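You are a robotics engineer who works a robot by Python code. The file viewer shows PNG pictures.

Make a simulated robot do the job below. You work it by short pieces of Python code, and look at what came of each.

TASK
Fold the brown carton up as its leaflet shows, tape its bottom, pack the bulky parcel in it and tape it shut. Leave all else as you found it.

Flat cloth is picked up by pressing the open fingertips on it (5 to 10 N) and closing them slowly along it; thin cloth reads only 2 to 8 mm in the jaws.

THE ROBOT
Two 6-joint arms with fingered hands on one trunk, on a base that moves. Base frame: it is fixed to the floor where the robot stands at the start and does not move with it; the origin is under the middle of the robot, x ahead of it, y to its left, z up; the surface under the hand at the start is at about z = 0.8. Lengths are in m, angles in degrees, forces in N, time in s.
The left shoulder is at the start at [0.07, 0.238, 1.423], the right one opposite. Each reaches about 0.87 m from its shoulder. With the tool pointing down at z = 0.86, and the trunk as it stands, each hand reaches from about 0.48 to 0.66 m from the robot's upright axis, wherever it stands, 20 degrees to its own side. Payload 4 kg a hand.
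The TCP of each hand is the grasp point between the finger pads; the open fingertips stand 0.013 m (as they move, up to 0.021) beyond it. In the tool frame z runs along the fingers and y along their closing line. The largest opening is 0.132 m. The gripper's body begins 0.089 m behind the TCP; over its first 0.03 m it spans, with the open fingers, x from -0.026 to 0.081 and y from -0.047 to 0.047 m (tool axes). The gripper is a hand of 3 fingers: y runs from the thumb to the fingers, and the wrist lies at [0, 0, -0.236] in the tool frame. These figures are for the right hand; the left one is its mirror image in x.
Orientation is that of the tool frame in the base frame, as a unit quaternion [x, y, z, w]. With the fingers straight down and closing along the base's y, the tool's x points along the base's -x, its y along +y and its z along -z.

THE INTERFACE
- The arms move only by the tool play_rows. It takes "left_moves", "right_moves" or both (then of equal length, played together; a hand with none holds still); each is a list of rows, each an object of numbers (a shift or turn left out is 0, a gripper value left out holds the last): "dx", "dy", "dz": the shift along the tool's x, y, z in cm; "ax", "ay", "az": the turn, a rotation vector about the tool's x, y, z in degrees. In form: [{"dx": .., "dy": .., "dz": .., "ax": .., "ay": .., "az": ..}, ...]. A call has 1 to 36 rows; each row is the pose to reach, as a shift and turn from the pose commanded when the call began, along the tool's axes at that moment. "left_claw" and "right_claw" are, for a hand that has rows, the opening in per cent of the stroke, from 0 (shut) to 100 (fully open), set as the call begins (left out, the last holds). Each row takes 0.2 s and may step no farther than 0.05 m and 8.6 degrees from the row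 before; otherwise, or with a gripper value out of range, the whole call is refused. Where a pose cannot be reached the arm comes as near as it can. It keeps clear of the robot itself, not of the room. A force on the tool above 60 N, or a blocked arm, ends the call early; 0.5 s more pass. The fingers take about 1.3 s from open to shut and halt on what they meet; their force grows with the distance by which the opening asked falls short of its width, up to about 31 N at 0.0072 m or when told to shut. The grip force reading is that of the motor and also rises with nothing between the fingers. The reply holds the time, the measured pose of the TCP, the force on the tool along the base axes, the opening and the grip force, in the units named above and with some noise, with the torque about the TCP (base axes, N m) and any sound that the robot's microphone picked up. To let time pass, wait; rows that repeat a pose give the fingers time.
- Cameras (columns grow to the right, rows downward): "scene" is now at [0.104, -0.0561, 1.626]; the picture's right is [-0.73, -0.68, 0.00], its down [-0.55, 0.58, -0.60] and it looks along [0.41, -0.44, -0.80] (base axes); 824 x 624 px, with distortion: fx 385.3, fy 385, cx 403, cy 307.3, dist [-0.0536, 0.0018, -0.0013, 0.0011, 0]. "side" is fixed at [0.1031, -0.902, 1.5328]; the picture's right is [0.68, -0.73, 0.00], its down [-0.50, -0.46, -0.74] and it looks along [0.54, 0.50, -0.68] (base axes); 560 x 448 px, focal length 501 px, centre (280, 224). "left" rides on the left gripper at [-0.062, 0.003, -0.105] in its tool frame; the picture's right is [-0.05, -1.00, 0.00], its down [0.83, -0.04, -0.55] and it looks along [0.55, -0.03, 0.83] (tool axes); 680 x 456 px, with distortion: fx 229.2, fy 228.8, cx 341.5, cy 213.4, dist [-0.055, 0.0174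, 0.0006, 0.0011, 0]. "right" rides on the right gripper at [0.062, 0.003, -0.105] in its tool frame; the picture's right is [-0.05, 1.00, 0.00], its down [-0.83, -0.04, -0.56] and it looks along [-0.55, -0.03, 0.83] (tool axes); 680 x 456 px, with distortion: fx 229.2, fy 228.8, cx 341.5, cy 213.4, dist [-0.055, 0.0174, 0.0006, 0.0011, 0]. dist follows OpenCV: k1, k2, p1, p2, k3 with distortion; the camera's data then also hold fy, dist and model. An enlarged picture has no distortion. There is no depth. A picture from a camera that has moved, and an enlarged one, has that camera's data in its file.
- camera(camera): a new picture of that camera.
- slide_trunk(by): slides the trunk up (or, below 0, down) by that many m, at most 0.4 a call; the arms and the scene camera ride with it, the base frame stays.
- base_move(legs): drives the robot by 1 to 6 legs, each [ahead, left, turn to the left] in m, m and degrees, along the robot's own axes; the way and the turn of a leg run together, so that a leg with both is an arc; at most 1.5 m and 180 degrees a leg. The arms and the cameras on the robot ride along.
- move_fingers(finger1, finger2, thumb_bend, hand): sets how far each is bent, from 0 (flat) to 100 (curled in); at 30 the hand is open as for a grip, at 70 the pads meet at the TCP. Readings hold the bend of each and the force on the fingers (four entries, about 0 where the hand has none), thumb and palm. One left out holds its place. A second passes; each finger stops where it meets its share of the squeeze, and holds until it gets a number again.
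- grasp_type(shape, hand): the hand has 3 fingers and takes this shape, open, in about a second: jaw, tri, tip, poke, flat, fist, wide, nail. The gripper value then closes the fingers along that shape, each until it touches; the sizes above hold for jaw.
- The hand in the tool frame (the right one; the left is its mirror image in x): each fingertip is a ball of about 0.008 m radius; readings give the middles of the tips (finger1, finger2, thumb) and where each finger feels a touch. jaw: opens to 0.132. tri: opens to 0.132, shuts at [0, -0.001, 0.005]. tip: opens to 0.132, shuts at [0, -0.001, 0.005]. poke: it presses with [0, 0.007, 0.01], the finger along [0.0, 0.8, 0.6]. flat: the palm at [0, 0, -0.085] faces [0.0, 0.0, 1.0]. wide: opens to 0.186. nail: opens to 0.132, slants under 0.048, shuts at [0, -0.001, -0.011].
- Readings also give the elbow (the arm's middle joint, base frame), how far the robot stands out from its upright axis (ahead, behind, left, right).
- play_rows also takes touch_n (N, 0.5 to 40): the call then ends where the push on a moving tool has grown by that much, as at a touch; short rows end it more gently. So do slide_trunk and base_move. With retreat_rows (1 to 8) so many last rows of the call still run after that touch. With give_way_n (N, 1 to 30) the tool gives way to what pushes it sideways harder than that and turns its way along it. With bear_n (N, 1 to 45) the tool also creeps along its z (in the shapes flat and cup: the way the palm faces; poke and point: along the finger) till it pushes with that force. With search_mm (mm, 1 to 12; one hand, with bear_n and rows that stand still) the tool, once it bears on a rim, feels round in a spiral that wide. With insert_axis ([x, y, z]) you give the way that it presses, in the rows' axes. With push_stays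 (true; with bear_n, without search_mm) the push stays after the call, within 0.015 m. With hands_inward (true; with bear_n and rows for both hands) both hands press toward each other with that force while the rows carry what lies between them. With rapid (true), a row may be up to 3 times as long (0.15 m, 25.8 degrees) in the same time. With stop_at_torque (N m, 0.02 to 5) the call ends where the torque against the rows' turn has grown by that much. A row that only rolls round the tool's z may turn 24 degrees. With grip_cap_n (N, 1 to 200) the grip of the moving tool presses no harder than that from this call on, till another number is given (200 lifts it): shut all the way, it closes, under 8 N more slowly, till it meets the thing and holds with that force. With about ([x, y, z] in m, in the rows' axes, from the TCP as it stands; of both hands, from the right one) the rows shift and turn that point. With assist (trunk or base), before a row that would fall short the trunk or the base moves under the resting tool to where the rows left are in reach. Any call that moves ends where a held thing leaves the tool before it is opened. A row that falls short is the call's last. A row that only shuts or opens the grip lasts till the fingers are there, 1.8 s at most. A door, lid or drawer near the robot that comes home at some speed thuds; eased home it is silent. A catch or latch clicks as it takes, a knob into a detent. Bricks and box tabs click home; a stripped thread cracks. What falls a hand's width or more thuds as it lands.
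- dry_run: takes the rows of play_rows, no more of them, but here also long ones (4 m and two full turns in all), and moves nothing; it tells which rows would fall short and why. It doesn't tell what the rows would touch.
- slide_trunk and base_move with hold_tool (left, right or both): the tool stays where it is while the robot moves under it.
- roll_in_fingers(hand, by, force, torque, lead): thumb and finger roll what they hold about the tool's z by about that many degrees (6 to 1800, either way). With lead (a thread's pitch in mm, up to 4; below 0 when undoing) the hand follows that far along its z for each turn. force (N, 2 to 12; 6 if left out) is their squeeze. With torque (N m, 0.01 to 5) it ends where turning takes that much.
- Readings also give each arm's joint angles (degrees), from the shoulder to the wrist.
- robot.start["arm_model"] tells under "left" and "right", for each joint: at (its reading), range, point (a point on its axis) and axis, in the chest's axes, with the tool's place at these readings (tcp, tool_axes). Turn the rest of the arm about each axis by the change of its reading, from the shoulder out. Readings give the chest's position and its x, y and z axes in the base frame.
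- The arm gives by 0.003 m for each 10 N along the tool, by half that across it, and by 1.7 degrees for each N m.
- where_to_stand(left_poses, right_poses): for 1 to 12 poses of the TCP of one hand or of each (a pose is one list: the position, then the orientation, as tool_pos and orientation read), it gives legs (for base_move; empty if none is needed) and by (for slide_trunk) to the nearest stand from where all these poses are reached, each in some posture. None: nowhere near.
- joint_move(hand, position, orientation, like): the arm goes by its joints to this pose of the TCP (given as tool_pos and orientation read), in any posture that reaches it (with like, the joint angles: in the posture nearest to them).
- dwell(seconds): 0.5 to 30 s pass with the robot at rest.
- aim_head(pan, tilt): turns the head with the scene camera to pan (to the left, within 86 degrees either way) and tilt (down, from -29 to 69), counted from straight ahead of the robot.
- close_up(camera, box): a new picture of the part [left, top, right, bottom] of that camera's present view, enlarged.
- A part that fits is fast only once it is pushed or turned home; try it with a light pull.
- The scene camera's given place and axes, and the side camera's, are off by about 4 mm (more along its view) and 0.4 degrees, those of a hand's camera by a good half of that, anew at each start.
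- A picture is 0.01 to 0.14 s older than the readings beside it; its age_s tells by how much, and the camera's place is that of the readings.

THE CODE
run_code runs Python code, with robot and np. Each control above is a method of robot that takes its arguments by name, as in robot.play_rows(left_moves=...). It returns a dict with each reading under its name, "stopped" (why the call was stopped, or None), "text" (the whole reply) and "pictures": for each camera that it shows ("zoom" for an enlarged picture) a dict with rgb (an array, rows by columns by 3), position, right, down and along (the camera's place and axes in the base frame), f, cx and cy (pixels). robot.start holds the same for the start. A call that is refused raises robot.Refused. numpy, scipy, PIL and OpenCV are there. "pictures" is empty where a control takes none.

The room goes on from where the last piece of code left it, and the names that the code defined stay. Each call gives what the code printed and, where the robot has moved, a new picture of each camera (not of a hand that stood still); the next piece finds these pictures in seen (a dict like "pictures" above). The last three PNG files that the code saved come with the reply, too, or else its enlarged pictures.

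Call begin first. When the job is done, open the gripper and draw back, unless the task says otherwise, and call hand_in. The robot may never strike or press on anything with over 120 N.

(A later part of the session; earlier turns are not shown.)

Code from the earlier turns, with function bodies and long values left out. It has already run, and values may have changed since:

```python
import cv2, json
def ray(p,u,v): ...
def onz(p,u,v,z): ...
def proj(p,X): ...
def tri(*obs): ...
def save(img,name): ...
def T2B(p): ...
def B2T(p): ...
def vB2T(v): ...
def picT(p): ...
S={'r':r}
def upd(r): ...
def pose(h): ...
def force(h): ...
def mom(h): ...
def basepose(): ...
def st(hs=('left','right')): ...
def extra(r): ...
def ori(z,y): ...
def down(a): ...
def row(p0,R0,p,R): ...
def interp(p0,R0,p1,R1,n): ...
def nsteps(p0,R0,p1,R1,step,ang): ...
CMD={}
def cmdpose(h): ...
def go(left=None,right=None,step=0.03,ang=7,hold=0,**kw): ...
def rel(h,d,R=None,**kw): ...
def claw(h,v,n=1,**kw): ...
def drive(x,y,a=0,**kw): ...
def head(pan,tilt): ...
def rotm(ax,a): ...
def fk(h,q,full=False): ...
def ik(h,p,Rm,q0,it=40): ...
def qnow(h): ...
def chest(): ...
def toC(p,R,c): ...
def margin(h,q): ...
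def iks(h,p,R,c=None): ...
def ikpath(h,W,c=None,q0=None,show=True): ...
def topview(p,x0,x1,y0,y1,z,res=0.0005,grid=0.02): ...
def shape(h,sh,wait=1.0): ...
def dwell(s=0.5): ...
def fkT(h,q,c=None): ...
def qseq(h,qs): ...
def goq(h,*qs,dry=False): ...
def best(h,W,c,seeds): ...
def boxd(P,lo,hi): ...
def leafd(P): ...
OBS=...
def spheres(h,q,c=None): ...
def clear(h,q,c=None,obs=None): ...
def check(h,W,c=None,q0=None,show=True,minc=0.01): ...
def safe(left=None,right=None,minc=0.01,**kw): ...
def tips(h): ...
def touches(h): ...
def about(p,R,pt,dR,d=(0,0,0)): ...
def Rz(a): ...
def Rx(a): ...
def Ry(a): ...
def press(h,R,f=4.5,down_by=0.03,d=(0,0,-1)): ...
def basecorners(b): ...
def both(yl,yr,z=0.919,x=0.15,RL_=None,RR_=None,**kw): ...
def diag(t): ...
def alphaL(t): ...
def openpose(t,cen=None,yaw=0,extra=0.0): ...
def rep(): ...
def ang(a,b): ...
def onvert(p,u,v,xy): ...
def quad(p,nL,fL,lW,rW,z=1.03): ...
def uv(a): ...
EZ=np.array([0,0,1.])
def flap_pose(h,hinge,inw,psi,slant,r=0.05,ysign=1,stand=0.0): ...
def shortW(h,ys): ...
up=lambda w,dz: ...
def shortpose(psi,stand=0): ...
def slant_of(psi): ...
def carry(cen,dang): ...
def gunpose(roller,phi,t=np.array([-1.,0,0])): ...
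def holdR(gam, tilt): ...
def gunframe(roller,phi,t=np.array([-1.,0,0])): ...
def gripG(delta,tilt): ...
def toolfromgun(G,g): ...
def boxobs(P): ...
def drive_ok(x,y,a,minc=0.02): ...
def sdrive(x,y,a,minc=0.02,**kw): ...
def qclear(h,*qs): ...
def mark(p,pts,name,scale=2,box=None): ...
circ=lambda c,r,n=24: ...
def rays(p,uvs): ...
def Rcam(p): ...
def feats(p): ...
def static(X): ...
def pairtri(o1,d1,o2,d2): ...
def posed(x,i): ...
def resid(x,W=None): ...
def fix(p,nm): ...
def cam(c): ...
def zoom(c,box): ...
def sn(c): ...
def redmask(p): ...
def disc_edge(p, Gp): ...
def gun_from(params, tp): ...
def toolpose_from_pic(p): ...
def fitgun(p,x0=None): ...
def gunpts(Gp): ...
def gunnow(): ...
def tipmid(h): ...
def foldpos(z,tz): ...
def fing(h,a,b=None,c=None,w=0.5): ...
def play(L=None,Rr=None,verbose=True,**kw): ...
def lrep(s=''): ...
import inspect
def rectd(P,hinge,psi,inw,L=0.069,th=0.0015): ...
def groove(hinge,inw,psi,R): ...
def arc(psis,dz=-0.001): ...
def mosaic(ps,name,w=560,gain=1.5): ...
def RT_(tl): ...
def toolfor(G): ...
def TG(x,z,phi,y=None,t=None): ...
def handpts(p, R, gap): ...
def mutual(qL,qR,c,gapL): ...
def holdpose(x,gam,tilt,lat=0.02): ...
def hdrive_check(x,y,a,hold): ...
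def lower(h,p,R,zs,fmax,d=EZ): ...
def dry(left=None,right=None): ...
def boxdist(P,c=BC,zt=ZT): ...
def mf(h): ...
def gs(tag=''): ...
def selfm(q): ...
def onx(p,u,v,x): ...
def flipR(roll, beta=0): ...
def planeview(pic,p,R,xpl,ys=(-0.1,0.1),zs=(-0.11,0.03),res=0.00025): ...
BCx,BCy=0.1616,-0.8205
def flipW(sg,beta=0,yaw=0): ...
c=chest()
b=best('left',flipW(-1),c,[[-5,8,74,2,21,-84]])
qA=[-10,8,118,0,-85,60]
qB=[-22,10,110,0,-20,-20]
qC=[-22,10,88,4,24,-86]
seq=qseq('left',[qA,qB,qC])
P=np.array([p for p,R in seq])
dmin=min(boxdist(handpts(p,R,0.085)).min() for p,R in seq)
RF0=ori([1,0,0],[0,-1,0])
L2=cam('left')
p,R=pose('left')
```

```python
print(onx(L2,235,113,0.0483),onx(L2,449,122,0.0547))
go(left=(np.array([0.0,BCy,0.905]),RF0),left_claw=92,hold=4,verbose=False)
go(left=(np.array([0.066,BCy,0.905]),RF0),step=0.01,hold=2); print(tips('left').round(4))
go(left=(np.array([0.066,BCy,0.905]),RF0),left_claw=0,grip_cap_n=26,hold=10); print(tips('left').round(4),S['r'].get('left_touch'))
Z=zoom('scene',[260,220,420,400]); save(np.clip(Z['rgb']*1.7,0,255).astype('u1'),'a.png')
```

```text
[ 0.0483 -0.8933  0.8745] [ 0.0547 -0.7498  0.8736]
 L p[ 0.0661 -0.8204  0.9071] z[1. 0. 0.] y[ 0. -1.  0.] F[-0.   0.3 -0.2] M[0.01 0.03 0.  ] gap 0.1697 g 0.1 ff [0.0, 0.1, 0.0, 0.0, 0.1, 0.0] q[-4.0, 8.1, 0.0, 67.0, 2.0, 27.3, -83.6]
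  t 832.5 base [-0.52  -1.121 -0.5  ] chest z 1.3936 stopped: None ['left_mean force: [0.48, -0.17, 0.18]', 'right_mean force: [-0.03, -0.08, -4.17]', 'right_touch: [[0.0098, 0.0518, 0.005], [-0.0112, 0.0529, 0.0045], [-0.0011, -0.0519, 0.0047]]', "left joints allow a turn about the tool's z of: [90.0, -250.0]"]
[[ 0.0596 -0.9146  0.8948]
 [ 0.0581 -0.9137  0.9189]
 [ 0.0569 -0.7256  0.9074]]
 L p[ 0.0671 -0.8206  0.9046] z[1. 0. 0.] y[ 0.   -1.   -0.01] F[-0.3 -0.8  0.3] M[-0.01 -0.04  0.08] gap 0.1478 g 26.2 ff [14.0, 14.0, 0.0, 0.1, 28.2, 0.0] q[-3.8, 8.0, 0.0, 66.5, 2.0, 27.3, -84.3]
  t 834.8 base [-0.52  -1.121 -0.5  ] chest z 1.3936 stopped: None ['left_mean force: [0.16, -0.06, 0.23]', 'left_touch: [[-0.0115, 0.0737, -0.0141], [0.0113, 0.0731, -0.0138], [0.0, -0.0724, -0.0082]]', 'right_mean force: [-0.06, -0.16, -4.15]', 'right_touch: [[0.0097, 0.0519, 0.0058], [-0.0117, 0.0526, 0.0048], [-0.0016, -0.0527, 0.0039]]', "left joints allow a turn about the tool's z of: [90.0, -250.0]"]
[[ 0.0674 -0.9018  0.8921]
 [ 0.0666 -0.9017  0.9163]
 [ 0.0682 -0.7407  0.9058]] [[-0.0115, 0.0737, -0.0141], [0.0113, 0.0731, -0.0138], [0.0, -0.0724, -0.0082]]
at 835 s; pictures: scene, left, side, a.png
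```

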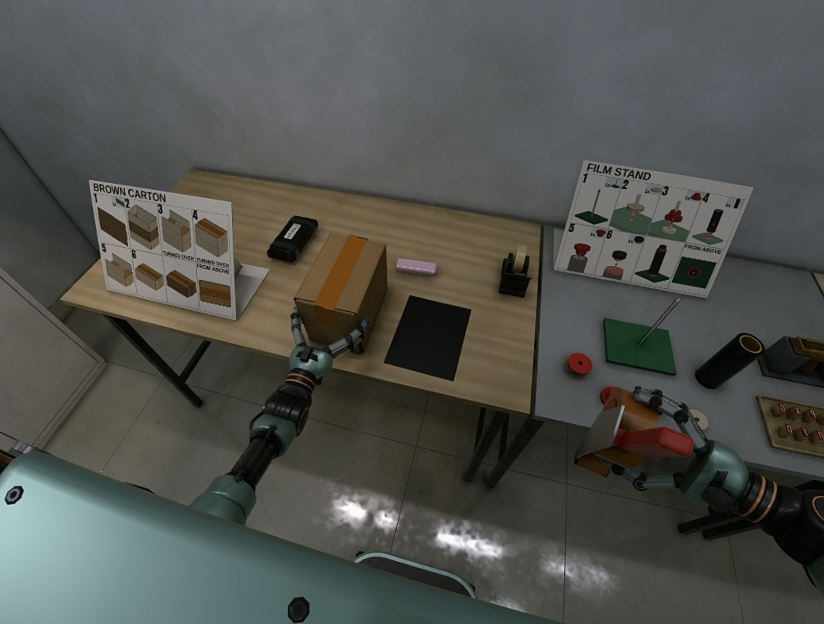

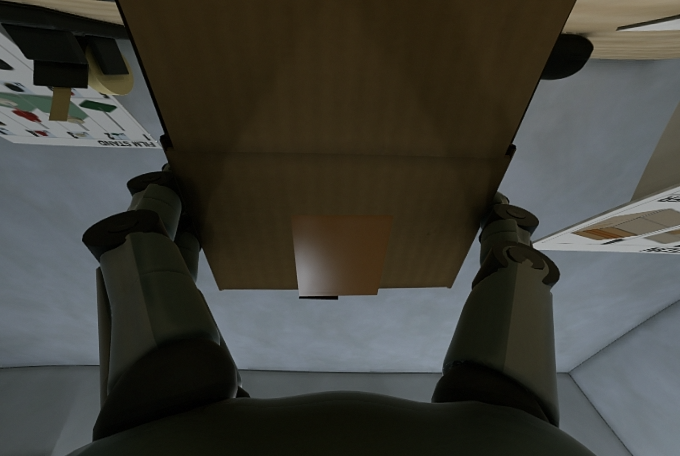

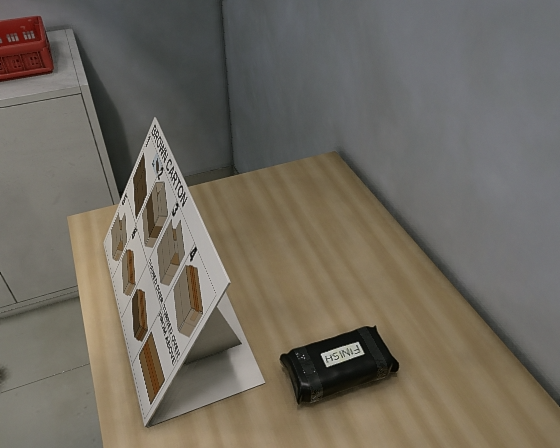

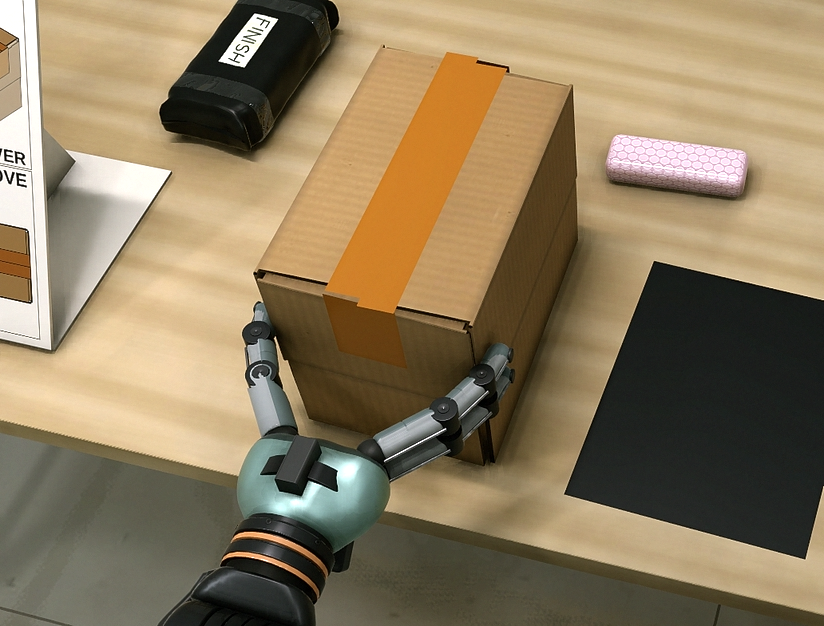

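```python
La=cam('left')
go(left=(np.array([0.066,BCy,0.925]),RF0),step=0.004,hold=5); print(S['r'].get('left_touch'))
Lb=cam('left')
def shift(a,b,box):
    x0,y0,x1,y1=box; A_=cv2.cvtColor(a['rgb'],cv2.COLOR_RGB2GRAY).astype('f4'); B_=cv2.cvtColor(b['rgb'],cv2.COLOR_RGB2GRAY).astype('f4')
    m=cv2.matchTemplate(B_[y0-25:y1+25,x0-25:x1+25],A_[y0:y1,x0:x1],cv2.TM_CCOEFF_NORMED); _,v,_,l=cv2.minMaxLoc(m); return l[0]-25,l[1]-25,round(v,2)
print(shift(La,Lb,(270,200,410,310)))
Z=zoom('scene',[260,210,420,390]); save(np.clip(Z['rgb']*1.7,0,255).astype('u1'),'a.png')
```

```text
L p[ 0.0651 -0.82    0.9263] z[ 1.   -0.01 -0.  ] y[-0.01 -1.    0.01] F[ 0.1 -0.4 -1.5] M[ 0.01  0.1  -0.01] gap 0.1476 g 26.2 ff [13.9, 14.1, 0.0, 0.1, 27.8, 0.1] q[-6.2, 9.0, 0.0, 73.3, 2.2, 22.8, -82.7]
  t 837.2 base [-0.52  -1.121 -0.5  ] chest z 1.3936 stopped: None ['left_mean force: [0.07, -0.02, -1.15]', 'left_touch: [[-0.0122, 0.0751, -0.0147], [0.0111, 0.0741, -0.0141], [0.0, -0.0734, -0.0081]]', 'right_mean force: [-0.02, 0.01, -3.95]', 'right_touch: [[0.0095, 0.0518, 0.0063], [-0.0109, 0.053, 0.0045], [-0.0014, -0.052, 0.0041]]', "left joints allow a turn about the tool's z of: [90.0, -250.0]"]
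[[-0.0122, 0.0751, -0.0147], [0.0111, 0.0741, -0.0141], [0.0, -0.0734, -0.0081]]
(0, -4, 0.94)
at 837 s; pictures: scene, left, side, a.png
```

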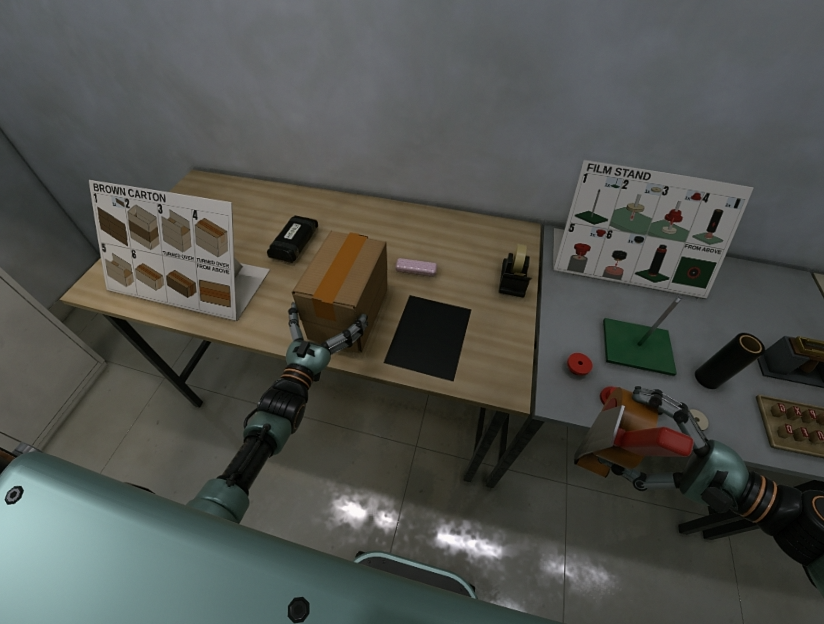

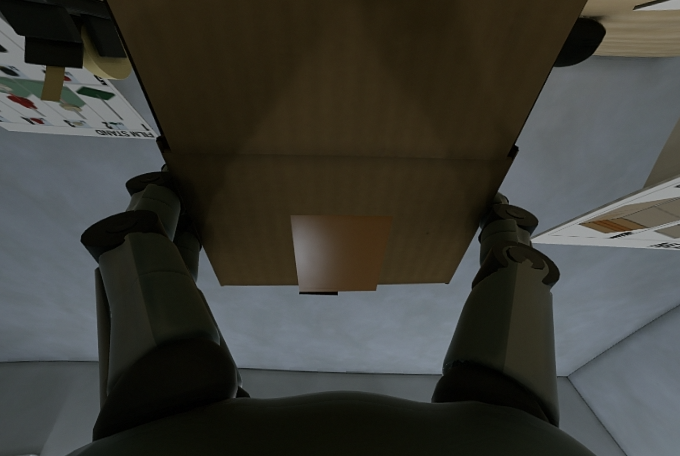

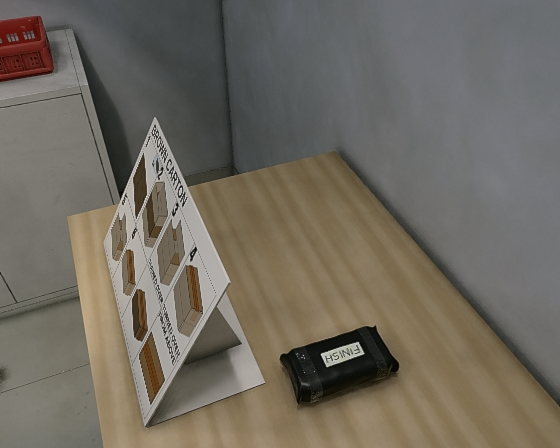

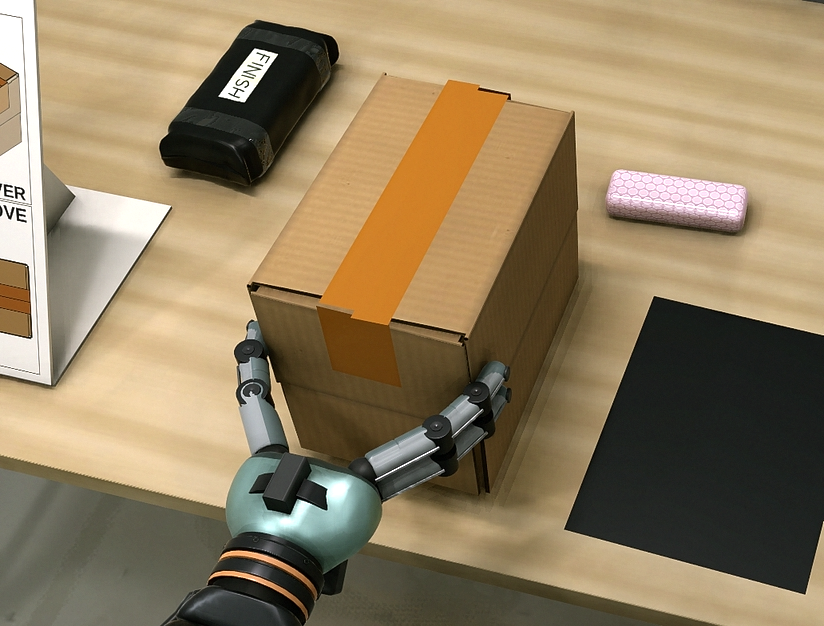

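```python
go(left=(np.array([0.066,BCy,0.945]),RF0),step=0.005,hold=2,verbose=False)
Lc=cam('left'); print(shift(La,Lc,(270,200,410,310)),S['r'].get('left_touch'))
dwell(2); Ld=cam('left'); print(shift(La,Ld,(270,200,410,310)),S['r'].get('left_touch'),mf('left').round(2),mom('left').round(3))
Z=zoom('scene',[260,210,420,390]); save(np.clip(Z['rgb']*1.7,0,255).astype('u1'),'a.png')
```

```text
(-1, -4, 0.95) [[-0.0122, 0.0745, -0.0149], [0.0112, 0.0732, -0.0135], [-0.0008, -0.0721, -0.0071]]
(-1, -4, 0.95) [[-0.0122, 0.0752, -0.0152], [0.0109, 0.0745, -0.014], [-0.0005, -0.0725, -0.0075]] [-0.03  0.28 -0.76] [-0.01   0.094  0.   ]
at 841 s; pictures: scene, left, side, a.png
```

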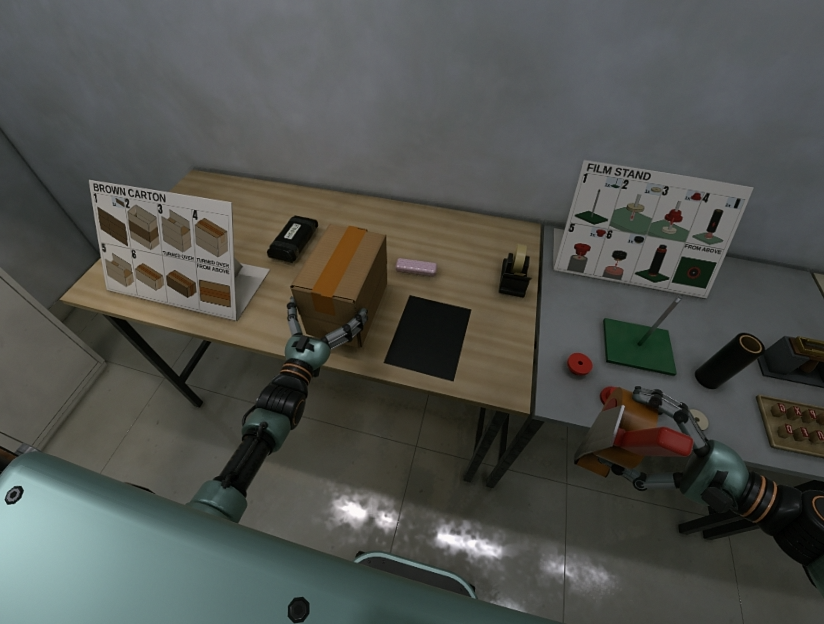

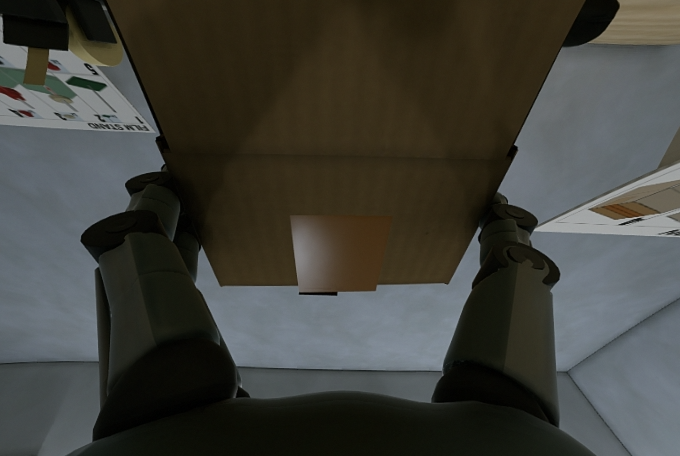

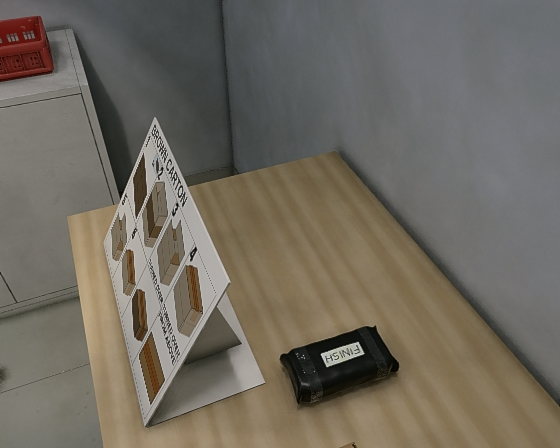

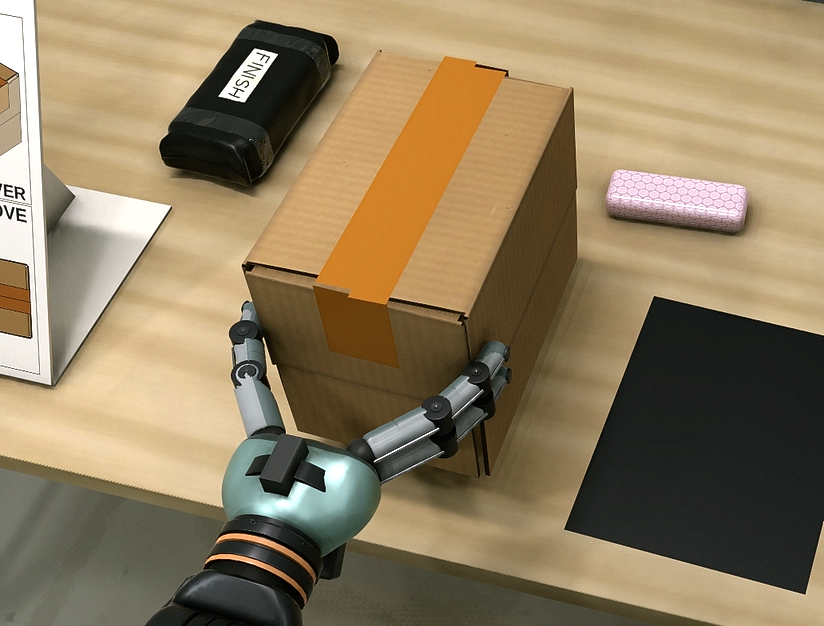

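```python
g=np.array([0.06,BCy,0.965])
W=[(g,RF0)]+[(g,Rx(-a)*RF0) for a in (45,90)]
r=dry(left=W+[(g,Rx(-a)*RF0) for a in (135,179)]); assert 'every row' in r['text']
safe(left=W,step=0.006,ang=5,hold=1)
Le=cam('left'); print(shift(La,Le,(270,200,410,310)),S['r'].get('left_touch'))
if not S['r']['stopped']:
    safe(left=[(g,Rx(-a)*RF0) for a in (135,180)],ang=5,hold=2)
    Le=cam('left'); print(shift(La,Le,(270,200,410,310)),S['r'].get('left_touch'))
Z=zoom('scene',[250,190,430,390]); save(np.clip(Z['rgb']*1.7,0,255).astype('u1'),'a.png')
```

```text
DRY: every row is in reach
left fingertips at the last pose, as now bent (base frame): [[0.138, -0.7, 0.979], [0.139, -0.699, 0.955], [0.073, -0.846, 0.963]]
    l [ 0.06  -0.82   0.965] q [-10.  10.  85.   9.  16. -88.] err 0.000 mg 33 jump 3 clear (0.077, 'table')
    l [ 0.06  -0.82   0.965] q [-10.  10.  85.   9.  16. -43.] err 0.000 mg 33 jump 5 clear (0.087, 'table')
    l [ 0.06  -0.82   0.965] q [-10.  10.  85.   9.  16.   2.] err 0.000 mg 33 jump 5 clear (0.109, 'table')
 L p[ 0.0604 -0.8209  0.965 ] z[ 1.   -0.01 -0.  ] y[ 0. -0.  1.] F[0.6 0.7 0.4] M[-0.    0.08  0.01] gap 0.1481 g 26.0 ff [16.4, 11.6, 0.1, 0.0, 28.7, 0.1] q[-10.2, 10.1, 0.0, 84.7, 6.8, 15.3, 3.4]
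  t 845.7 base [-0.52  -1.121 -0.5  ] chest z 1.3935 stopped: None ['left_touch: [[-0.0117, 0.0745, -0.0148], [0.0103, 0.0737, -0.0148], [0.0007, -0.0727, -0.008]]', 'right_touch: [[0.0098, 0.0534, 0.0048], [-0.0107, 0.0523, 0.0049], [-0.0001, -0.0523, 0.0043]]', "left joints allow a turn about the tool's z of: [170.0, -170.0]"]
(0, 0, 0.77) [[-0.0117, 0.0745, -0.0148], [0.0103, 0.0737, -0.0148], [0.0007, -0.0727, -0.008]]
    l [ 0.06  -0.82   0.965] q [-10.  10.  85.   9.  16.  47.] err 0.000 mg 33 jump 5 clear (0.131, 'table')
    l [ 0.06  -0.82   0.965] q [-10.  10.  85.   9.  16.  92.] err 0.000 mg 33 jump 5 clear (0.123, 'table')
 L p[ 0.0601 -0.8205  0.965 ] z[1.   0.01 0.01] y[-0.01  1.    0.  ] F[ 0.4 -0.1 -0.4] M[ 0.01  0.07 -0.03] gap 0.1477 g 25.6 ff [18.0, 10.8, 0.0, 0.1, 28.4, 0.0] q[-10.1, 9.7, 0.0, 84.3, 8.7, 16.2, 91.0]
  t 850.2 base [-0.52  -1.121 -0.5  ] chest z 1.3936 stopped: None ['left_mean force: [0.4, 0.19, -1.07]', 'left_touch: [[-0.0124, 0.0746, -0.0145], [0.0115, 0.0749, -0.0152], [0.0002, -0.0731, -0.0077]]', 'right_mean force: [-0.01, 0.18, -4.23]', 'right_touch: [[0.0092, 0.0525, 0.0055], [-0.0108, 0.0534, 0.0048], [-0.0013, -0.0522, 0.0038]]', "left joints allow a turn about the tool's z of: [260.0, -80.0]"]
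(0, 4, 0.53) [[-0.0124, 0.0746, -0.0145], [0.0115, 0.0749, -0.0152], [0.0002, -0.0731, -0.0077]]
at 850 s; pictures: scene, left, side, a.png
```

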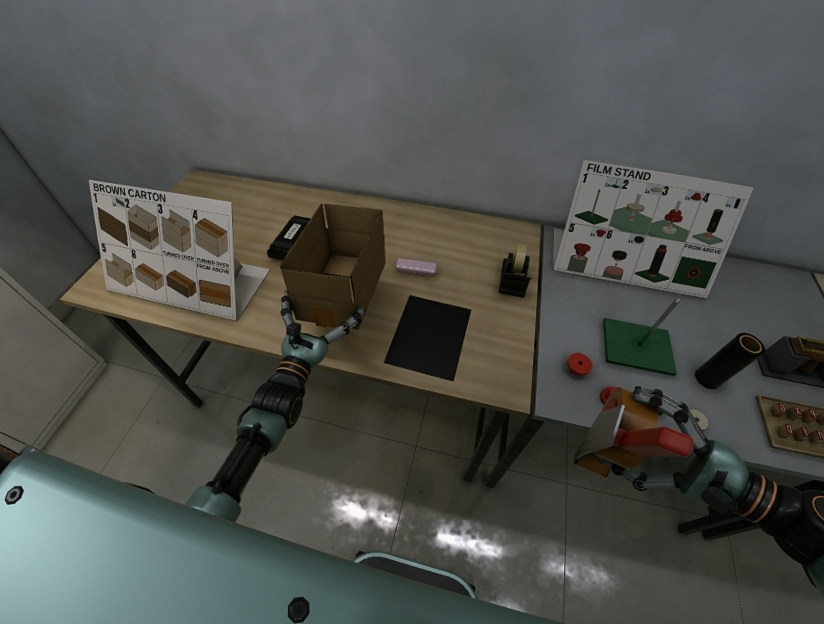

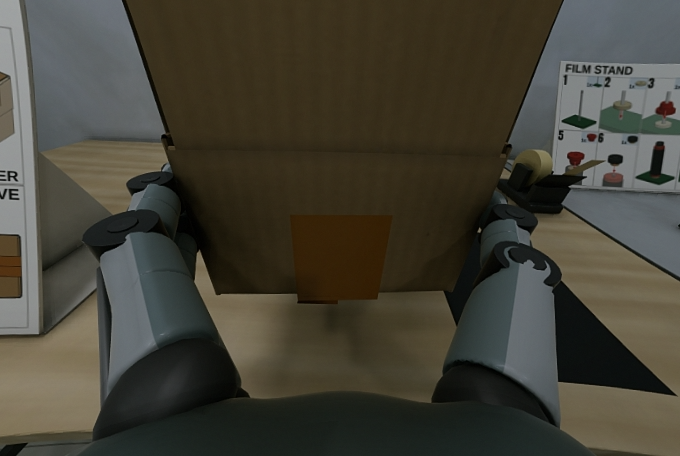

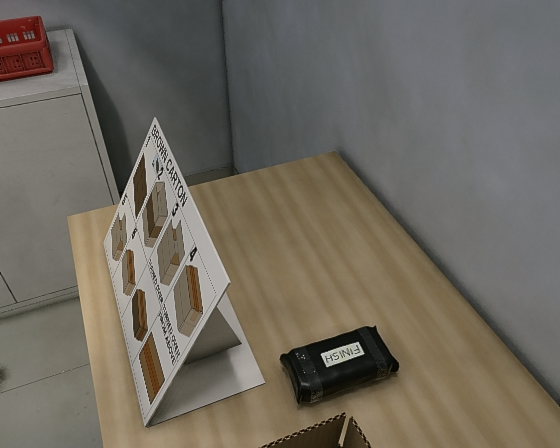

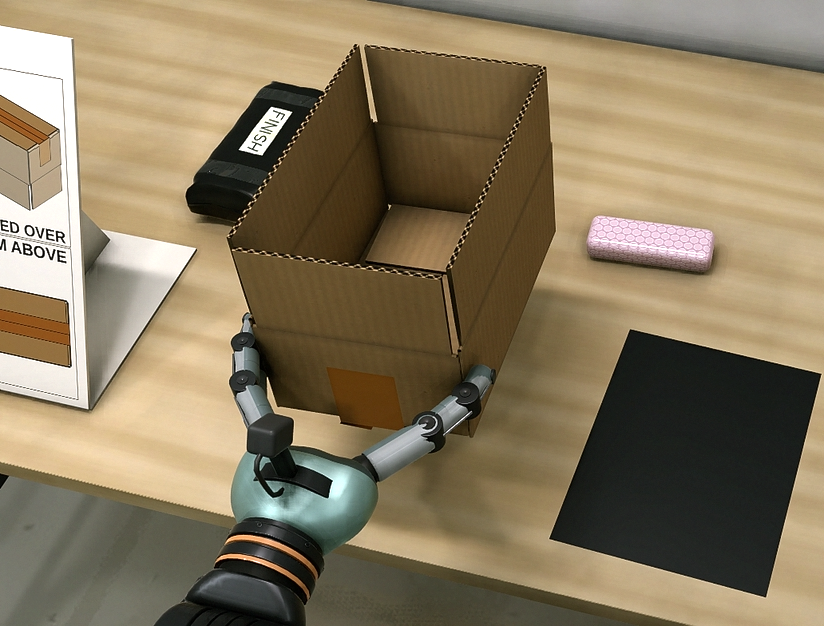

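```python
RF1=Rx(-180)*RF0
W=[(np.array([0.052,BCy,0.882]),RF1),(np.array([0.052,BCy,0.855]),RF1),(np.array([-0.02,BCy,0.865]),RF1)]
check('left',W); r=dry(left=W); assert 'every row' in r['text']
go(left=W[0],step=0.008,hold=2)
lower('left',np.array([0.052,BCy,0.0]),RF1,[0.874,0.868,0.864,0.861,0.859,0.8575,0.856,0.8545],1.5)
print(mom('left').round(3))
Z=zoom('scene',[250,220,420,390]); save(np.clip(Z['rgb']*1.7,0,255).astype('u1'),'a.png')
```

```text
l [ 0.052 -0.82   0.882] q [-3.  8. 61.  2. 32. 96.] err 0.000 mg 31 jump 6 clear (0.062, 'table')
    l [ 0.052 -0.82   0.855] q [ 1.  7. 49.  1. 39. 97.] err 0.000 mg 30 jump 6 clear (0.042, 'table')
    l [-0.02  -0.82   0.865] q [-13.   8.  66.   4.  37.  95.] err 0.000 mg 30 jump 5 clear (0.058, 'table')
DRY: every row is in reach
left fingertips at the last pose, as now bent (base frame): [[0.065, -0.666, 0.877], [0.066, -0.665, 0.853], [0.0, -0.812, 0.865]]
 L p[ 0.0522 -0.821   0.8823] z[ 1.   -0.01 -0.  ] y[0.01 1.   0.  ] F[ 0.6  0.8 -0.6] M[-0.02  0.09  0.01] gap 0.1478 g 26.1 ff [18.0, 10.8, 0.0, 0.0, 28.4, 0.0] q[-3.5, 7.8, 0.0, 61.4, 0.7, 32.2, 97.1]
  t 852.9 base [-0.52  -1.121 -0.5  ] chest z 1.3936 stopped: None ['left_mean force: [0.01, 0.06, -1.1]', 'left_touch: [[-0.0123, 0.0746, -0.0143], [0.011, 0.0746, -0.015], [0.0002, -0.0727, -0.0069]]', 'right_mean force: [-0.41, -0.36, -4.59]', 'right_touch: [[0.0099, 0.0523, 0.0048], [-0.0114, 0.0526, 0.0049], [-0.0007, -0.0514, 0.0043]]', "left joints allow a turn about the tool's z of: [270.0, -70.0]"]
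0.874 [ 0.0514 -0.8215  0.8737] [ 0.2 -0.2 -0.7] [18.0, 10.8, 0.0, 0.1, 28.4, 0.0]
0.868 [ 0.0527 -0.8196  0.868 ] [ 0.  -0.  -0.7] [17.7, 11.1, 0.1, 0.0, 28.3, 0.0]
0.864 [ 0.0501 -0.8204  0.8628] [ 0.1 -0.  -0.6] [17.3, 11.3, 0.0, 0.0, 28.3, 0.0]
0.861 [ 0.0534 -0.8206  0.8626] [-0.3 -0.  -0.1] [16.7, 11.5, 0.0, 0.1, 28.0, 0.0]
0.859 [ 0.0521 -0.8206  0.8591] [-0.2 -0.1  0.6] [16.6, 11.5, 0.0, 0.2, 28.0, 0.1]
0.8575 [ 0.0524 -0.8207  0.8587] [ 0.  -0.1  3.5] [16.5, 11.3, 0.1, 0.0, 28.4, 0.1]
[0.256 0.017 0.09 ]
at 859 s; pictures: scene, left, side, a.png
```

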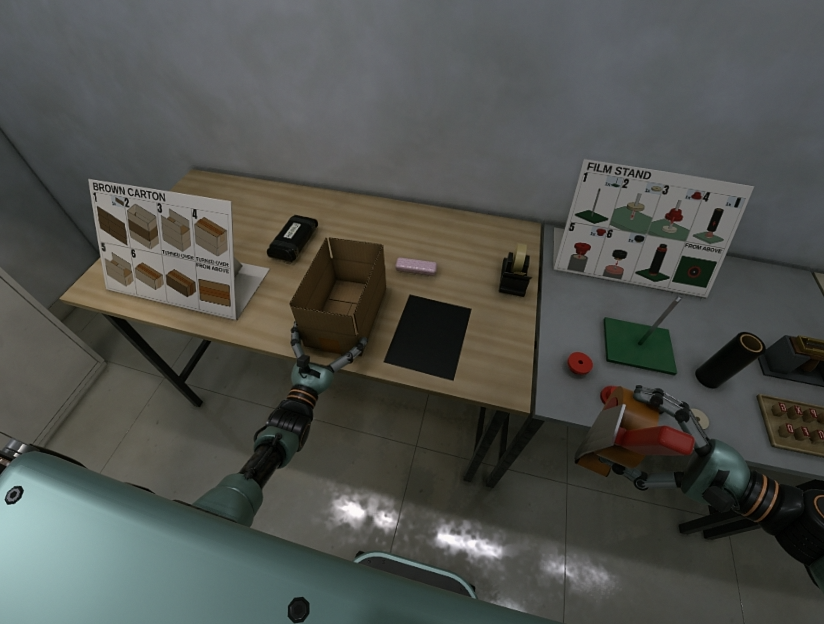

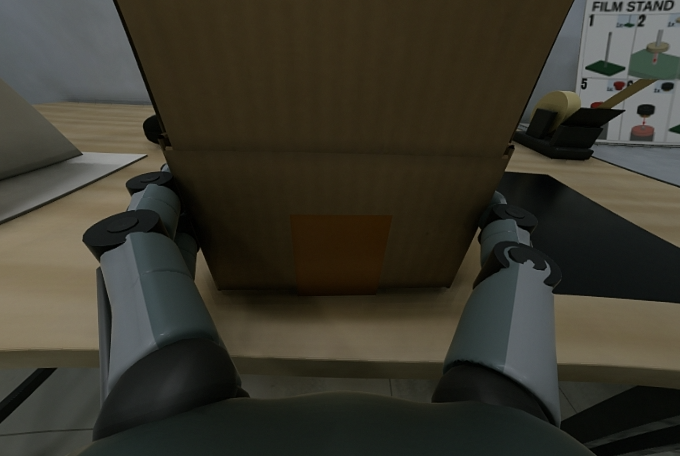

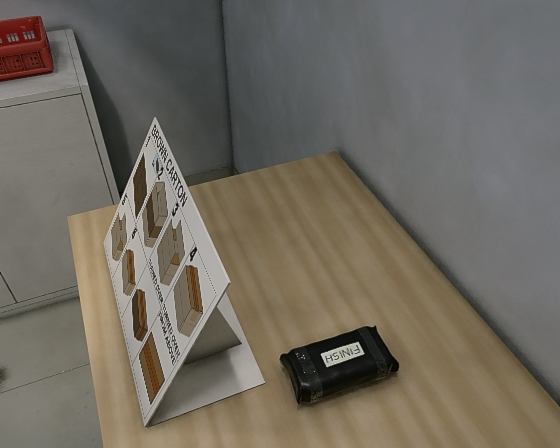

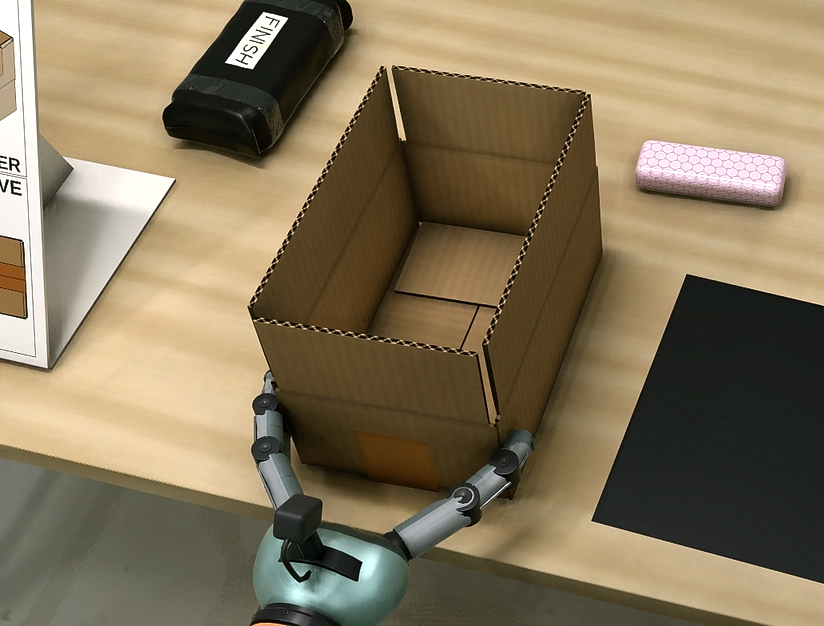

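```python
go(left=(np.array([0.052,BCy,0.8592]),RF1),hold=2,verbose=False)
go(left=(np.array([0.052,BCy,0.8592]),RF1),left_claw=92,grip_cap_n=200,hold=5)
safe(left=[(np.array([-0.03,BCy,0.866]),RF1),(np.array([-0.04,BCy,0.93]),RF1)],step=0.015,hold=1,verbose=False)
upd(robot.slide_trunk(by=1.479-chest()[2])); CMD.clear()
shape('left','jaw'); st()
Z=zoom('scene',[280,230,420,390]); save(np.clip(Z['rgb']*1.7,0,255).astype('u1'),'a.png')
```

```text
L p[ 0.0517 -0.8203  0.859 ] z[ 1.  0. -0.] y[-0.    1.   -0.01] F[ 0.3 -0.7  0.7] M[0.   0.01 0.  ] gap 0.1734 g 0.0 ff [0.0, 0.0, 0.0, 0.0, 0.1, 0.0] q[-0.4, 7.2, 0.0, 53.2, 0.6, 37.0, 97.1]
  t 861.2 base [-0.52  -1.121 -0.5  ] chest z 1.3918 stopped: None ['left_mean force: [0.06, -0.34, -0.09]', 'right_mean force: [0.01, 0.28, -4.56]', 'right_touch: [[0.0103, 0.0532, 0.0052], [-0.0109, 0.0535, 0.0051], [-0.001, -0.0511, 0.0044]]', "left joints allow a turn about the tool's z of: [270.0, -70.0]"]
    l [-0.03  -0.82   0.866] q [-15.   8.  68.   4.  37.  94.] err 0.000 mg 30 jump 4 clear (0.06, 'table')
    l [-0.04 -0.82  0.93] q [-24.  11.  89.  11.  26.  90.] err 0.000 mg 32 jump 6 clear (0.128, 'table')
 L p[-0.0403 -0.8221  1.0187] z[ 1.  0. -0.] y[-0.  1.  0.] F[ 0.9 -0.1  0.9] M[0.01 0.02 0.  ] gap 0.1319 g 0.0 ff [0.0, 0.0, 0.0, 0.1, 0.0, 0.0] q[-24.4, 10.4, 0.0, 89.1, 10.9, 25.2, 89.3]
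 R p[-0.1155 -1.375   1.1396] z[ 0.43  0.89 -0.17] y[ 0.57 -0.12  0.81] F[-0.   0.1 -4.9] M[-0.03 -0.01 -0.02] gap 0.0965 g 30.8 ff [12.2, 15.6, 0.0, 0.0, 30.3, 0.1] q[-26.8, 53.8, 0.0, 103.6, 141.2, -52.0, -71.2]
  t 867.5 base [-0.52  -1.121 -0.5  ] chest z 1.479 stopped: None ['left_mean force: [-0.17, -0.16, -0.16]', 'right_mean force: [-0.1, 0.09, -4.31]', 'right_touch: [[0.0096, 0.0526, 0.005], [-0.0115, 0.0527, 0.0046], [-0.0008, -0.0524, 0.004]]']
at 867 s; pictures: scene, right, left, side, a.png
```

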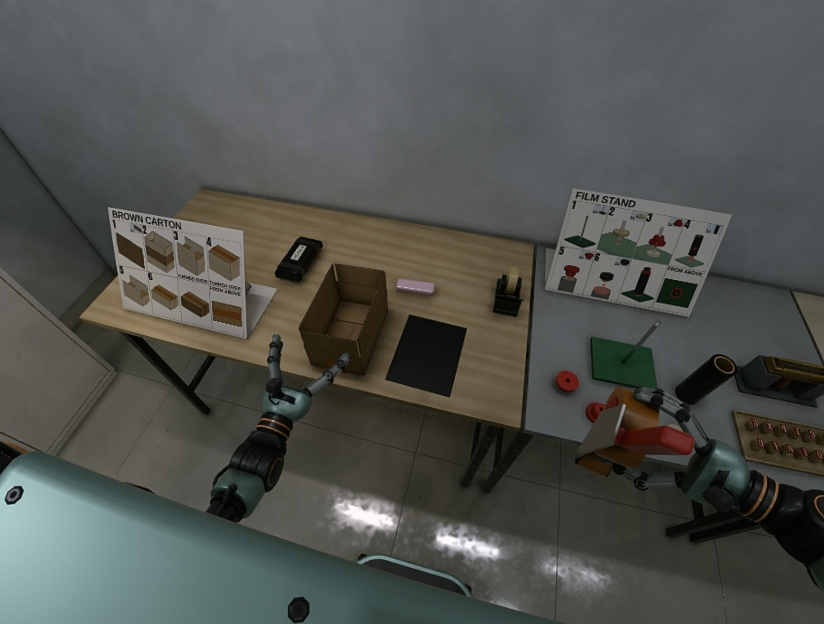

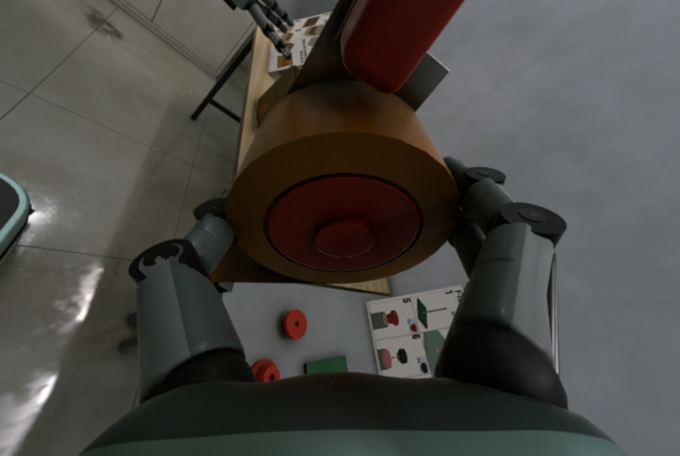

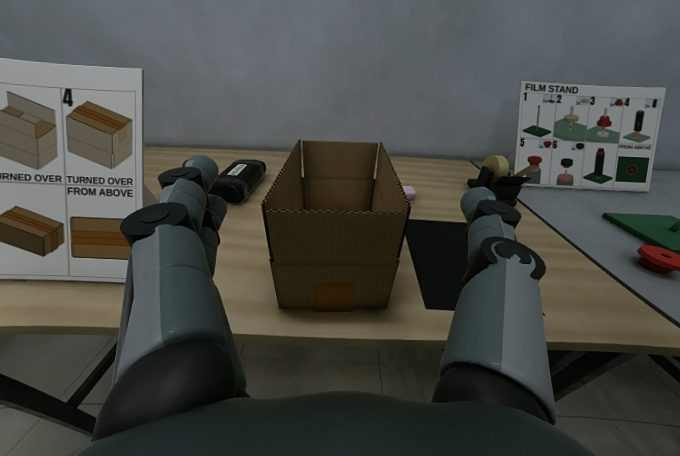

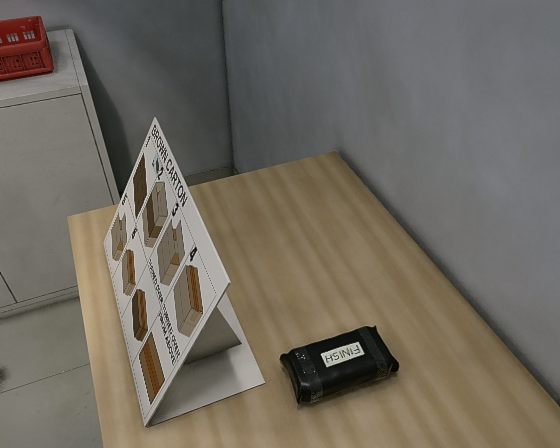

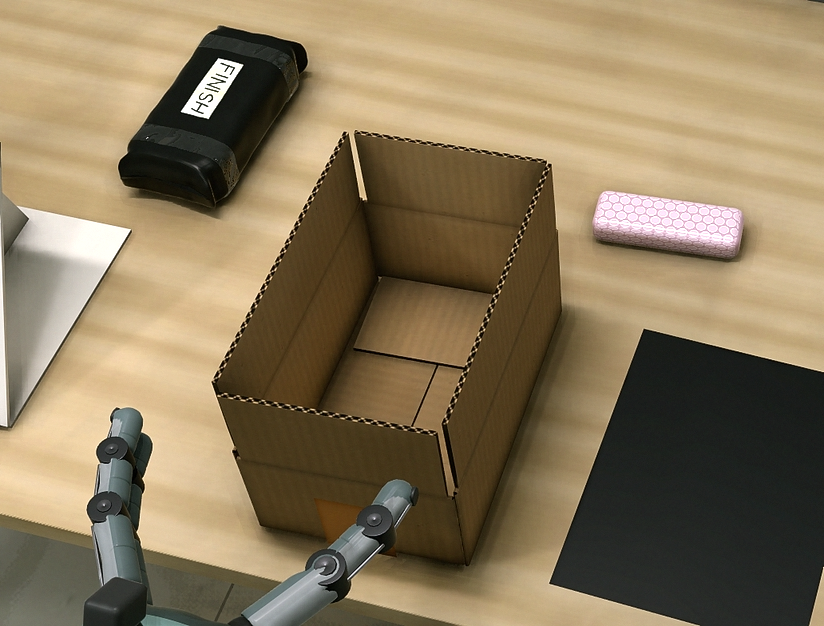

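```python
ZL=zoom('left',[230,120,450,330]); save(np.clip(ZL['rgb']*2.0,0,255).astype('u1'),'a.png'); print(ZL['rgb'].shape)
```

```text
(455, 680, 3)
at 867 s; pictures: a.png
```

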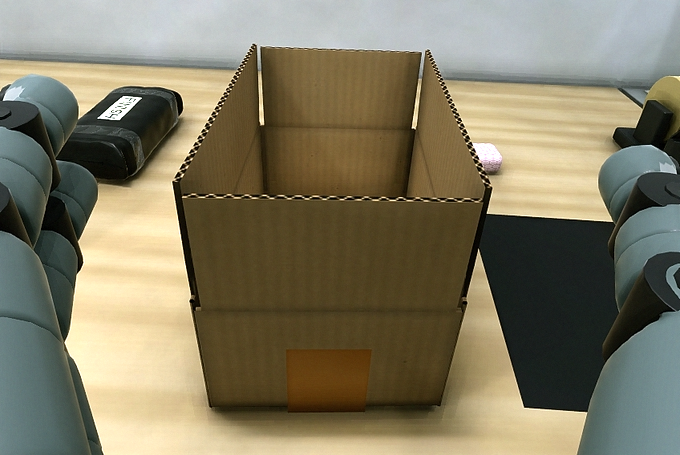

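```python
for n,a,b in (('Lfar',(346,132),(254,44)),('Lnear',(214,382),(177,180)),('Rfar',(549,164),(427,50)),('Rnear',(446,421),(488,186)),
              ('Ffl',(356,131),(261,47)),('Ffr',(546,161),(421,52)),('Nl',(218,394),(182,196)),('Nr',(437,432),(482,200)),
              ('hinge nl',(234,451),(191,300)),('hinge nr',(456,494),(465,302)),('hinge fl',(364,200),(261,125)),('foot nl',(261,525),(210,406))):
    X,e=tri((Z,*a),(ZL,*b)); print(n,X.round(4),e)
def downT(a,tilt=0): return Ry(-tilt)*down(a)
pick=np.array([0.373,-0.568,0.833]); place=np.array([0.148,-0.8205,0.84])
res=[]
for x in (-0.30,-0.24,-0.18):
  for y in (-1.04,-0.98,-0.92,-0.86):
    for a in (-10,0,10,20):
      for cz in (1.36,1.42,1.479):
        c=[x,y,cz,a]; W=[(pick+EZ*0.17,down(87.8)),(pick,down(87.8)),(place+EZ*0.19,down(90)),(place,down(90))]
        b=best('left',W,c,[[40,0,60,0,-95,90]])
        if b: res.append((c,b[0],min(selfm(q) for q in b[1]),min(clear('left',q,c)[0] for q in b[1]),min(q[2] for q in b[1])))
[print(r[0],np.round(r[1:],3)) for r in sorted(res,key=lambda r:min(r[1],r[2],r[3]*300),reverse=True)[:10]];
```

```text
Lfar [ 0.2513 -0.7498  0.9641] [0.0001, 0.0001]
Lnear [ 0.0368 -0.75    0.9667] [0.0001, 0.0001]
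Rfar [ 0.2568 -0.8909  0.9644] [0.0001, 0.0001]
Rnear [ 0.0461 -0.89    0.9646] [0.0, 0.0]
Ffl [ 0.2574 -0.7543  0.9602] [0.0, 0.0]
Ffr [ 0.2621 -0.8871  0.9609] [0.0001, 0.0001]
Nl [ 0.0329 -0.7527  0.9609] [0.0001, 0.0001]
Nr [ 0.0397 -0.8864  0.9611] [0.0001, 0.0001]
hinge nl [ 0.0335 -0.7482  0.8962] [0.0003, 0.0003]
hinge nr [ 0.04   -0.8915  0.8948] [0.0007, 0.0007]
hinge fl [ 0.2559 -0.7509  0.8909] [0.0003, 0.0003]
foot nl [ 0.0329 -0.7482  0.8051] [0.0003, 0.0003]
[-0.18, -0.98, 1.479, -10] [ 2.28  -3.491  0.055 25.247]
at 867 s; pictures: none, as the robot has not moved
```

```python
def tiltR(a,t): return Rz(a-90)*ori([np.sin(np.radians(t)),0,-np.cos(np.radians(t))],[0,1,0])
qr=qnow('right'); res=[]; res2=[]
for t in (0,12):
 for x in (-0.36,-0.30,-0.24,-0.18):
  for y in (-1.10,-1.02,-0.94,-0.86):
    for a in (0,10,20,30):
      for cz in (1.40,1.479):
        c=[x,y,cz,a]; cr=clear('right',qr,c)[0]
        for W,out in (([(pick+EZ*0.2,tiltR(87.8,t)),(pick,tiltR(87.8,t))],res),([(place+EZ*0.2,tiltR(90,t)),(place,tiltR(90,t))],res2)):
            b=best('left',W,c,[[40,0,60,0,-95,90]])
            if b: out.append(((t,c),b[0],min(selfm(q) for q in b[1]),min(clear('left',q,c)[0] for q in b[1]),min(q[2] for q in b[1]),cr))
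for R_ in (res,res2):
    [print(r[0],np.round(r[1:],3)) for r in sorted(R_,key=lambda r:min(r[1],r[2],r[3]*200,r[4]-15),reverse=True)[:8]]; print()
```

```text
(12, [-0.18, -1.1, 1.4, 0]) [21.512 51.363  0.027 34.821  0.051]
(0, [-0.18, -1.02, 1.4, 0]) [ 5.061 43.944  0.039 34.676  0.094]
(12, [-0.24, -1.02, 1.4, 0]) [18.106 43.076  0.024 20.106  0.131]
(0, [-0.18, -0.94, 1.4, 10]) [ 3.845 25.919  0.036 22.442  0.142]
(12, [-0.18, -1.02, 1.4, 10]) [14.04  34.889  0.019 38.216  0.09 ]
(12, [-0.18, -0.86, 1.479, 10]) [17.817 12.981  0.018 22.659  0.195]
(12, [-0.18, -0.94, 1.4, 20]) [15.261 15.445  0.016 25.253  0.112]
(0, [-0.18, -0.86, 1.479, 0]) [ 9.128 26.299  0.047 18.025  0.22 ]

(12, [-0.36, -1.1, 1.479, 0]) [13.709 15.867  0.112 65.65   0.218]
(12, [-0.24, -1.1, 1.479, 0]) [12.757 14.342  0.112 90.077  0.146]
(12, [-0.3, -1.1, 1.479, 0]) [12.047 13.751  0.112 79.499  0.185]
(12, [-0.18, -1.1, 1.479, 0]) [ 9.13  14.992  0.112 98.293  0.123]
(0, [-0.36, -1.1, 1.479, 10]) [ 7.553 11.263  0.115 29.956  0.204]
(12, [-0.36, -1.1, 1.479, 10]) [15.593  6.269  0.112 52.67   0.204]
(0, [-0.36, -1.1, 1.479, 0]) [ 3.765 20.057  0.115 51.743  0.218]
(0, [-0.36, -1.02, 1.479, 0]) [ 3.748  7.95   0.115 51.779  0.252]
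at 867 s; pictures: none, as the robot has not moved
```

```python
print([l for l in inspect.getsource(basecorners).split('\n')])
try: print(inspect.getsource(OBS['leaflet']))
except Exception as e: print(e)
res=[]
for t in (4,8):
 for x in (-0.24,-0.21,-0.18):
  for y in (-0.98,-0.94,-0.90,-0.86):
    for a in (-10,-5,0,5,10):
      for cz in (1.40,1.44,1.479):
        c=[x,y,cz,a]
        b=best('left',[(pick+EZ*0.15,tiltR(87.8,t)),(pick,tiltR(87.8,t))],c,[[40,0,60,0,-95,90]])
        if b: res.append(((t,c),b[0],min(selfm(q) for q in b[1]),min(clear('left',q,c)[0] for q in b[1]),min(q[2] for q in b[1]),clear('right',qr,c)[0]))
[print(r[0],np.round(r[1:],3)) for r in sorted(res,key=lambda r:min(r[1],r[2],r[3]*250,r[4]-15),reverse=True)[:10]];
```

```text
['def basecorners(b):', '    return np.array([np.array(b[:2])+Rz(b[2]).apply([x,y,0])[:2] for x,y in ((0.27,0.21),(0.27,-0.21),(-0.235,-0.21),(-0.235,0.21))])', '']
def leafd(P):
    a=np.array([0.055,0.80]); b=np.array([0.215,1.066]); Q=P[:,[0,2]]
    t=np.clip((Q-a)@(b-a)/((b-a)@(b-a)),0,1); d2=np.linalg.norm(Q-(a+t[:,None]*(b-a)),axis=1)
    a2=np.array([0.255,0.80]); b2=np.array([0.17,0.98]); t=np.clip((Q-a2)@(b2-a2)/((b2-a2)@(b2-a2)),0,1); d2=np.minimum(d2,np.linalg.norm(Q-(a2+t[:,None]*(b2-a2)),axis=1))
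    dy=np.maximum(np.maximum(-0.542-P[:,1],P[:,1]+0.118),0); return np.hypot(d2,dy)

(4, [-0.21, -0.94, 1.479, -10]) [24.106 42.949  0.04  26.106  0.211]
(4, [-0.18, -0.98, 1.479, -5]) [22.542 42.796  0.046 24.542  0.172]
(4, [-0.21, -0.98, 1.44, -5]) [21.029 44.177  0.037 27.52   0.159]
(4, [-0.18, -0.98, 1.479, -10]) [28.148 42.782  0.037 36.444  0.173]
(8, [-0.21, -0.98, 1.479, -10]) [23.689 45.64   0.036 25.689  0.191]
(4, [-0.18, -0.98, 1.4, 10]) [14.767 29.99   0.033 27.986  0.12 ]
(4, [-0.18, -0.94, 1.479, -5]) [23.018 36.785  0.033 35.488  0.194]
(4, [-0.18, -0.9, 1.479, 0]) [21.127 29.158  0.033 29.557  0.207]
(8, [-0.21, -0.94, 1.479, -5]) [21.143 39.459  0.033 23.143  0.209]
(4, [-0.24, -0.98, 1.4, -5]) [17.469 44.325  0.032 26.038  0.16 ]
at 867 s; pictures: none, as the robot has not moved
```

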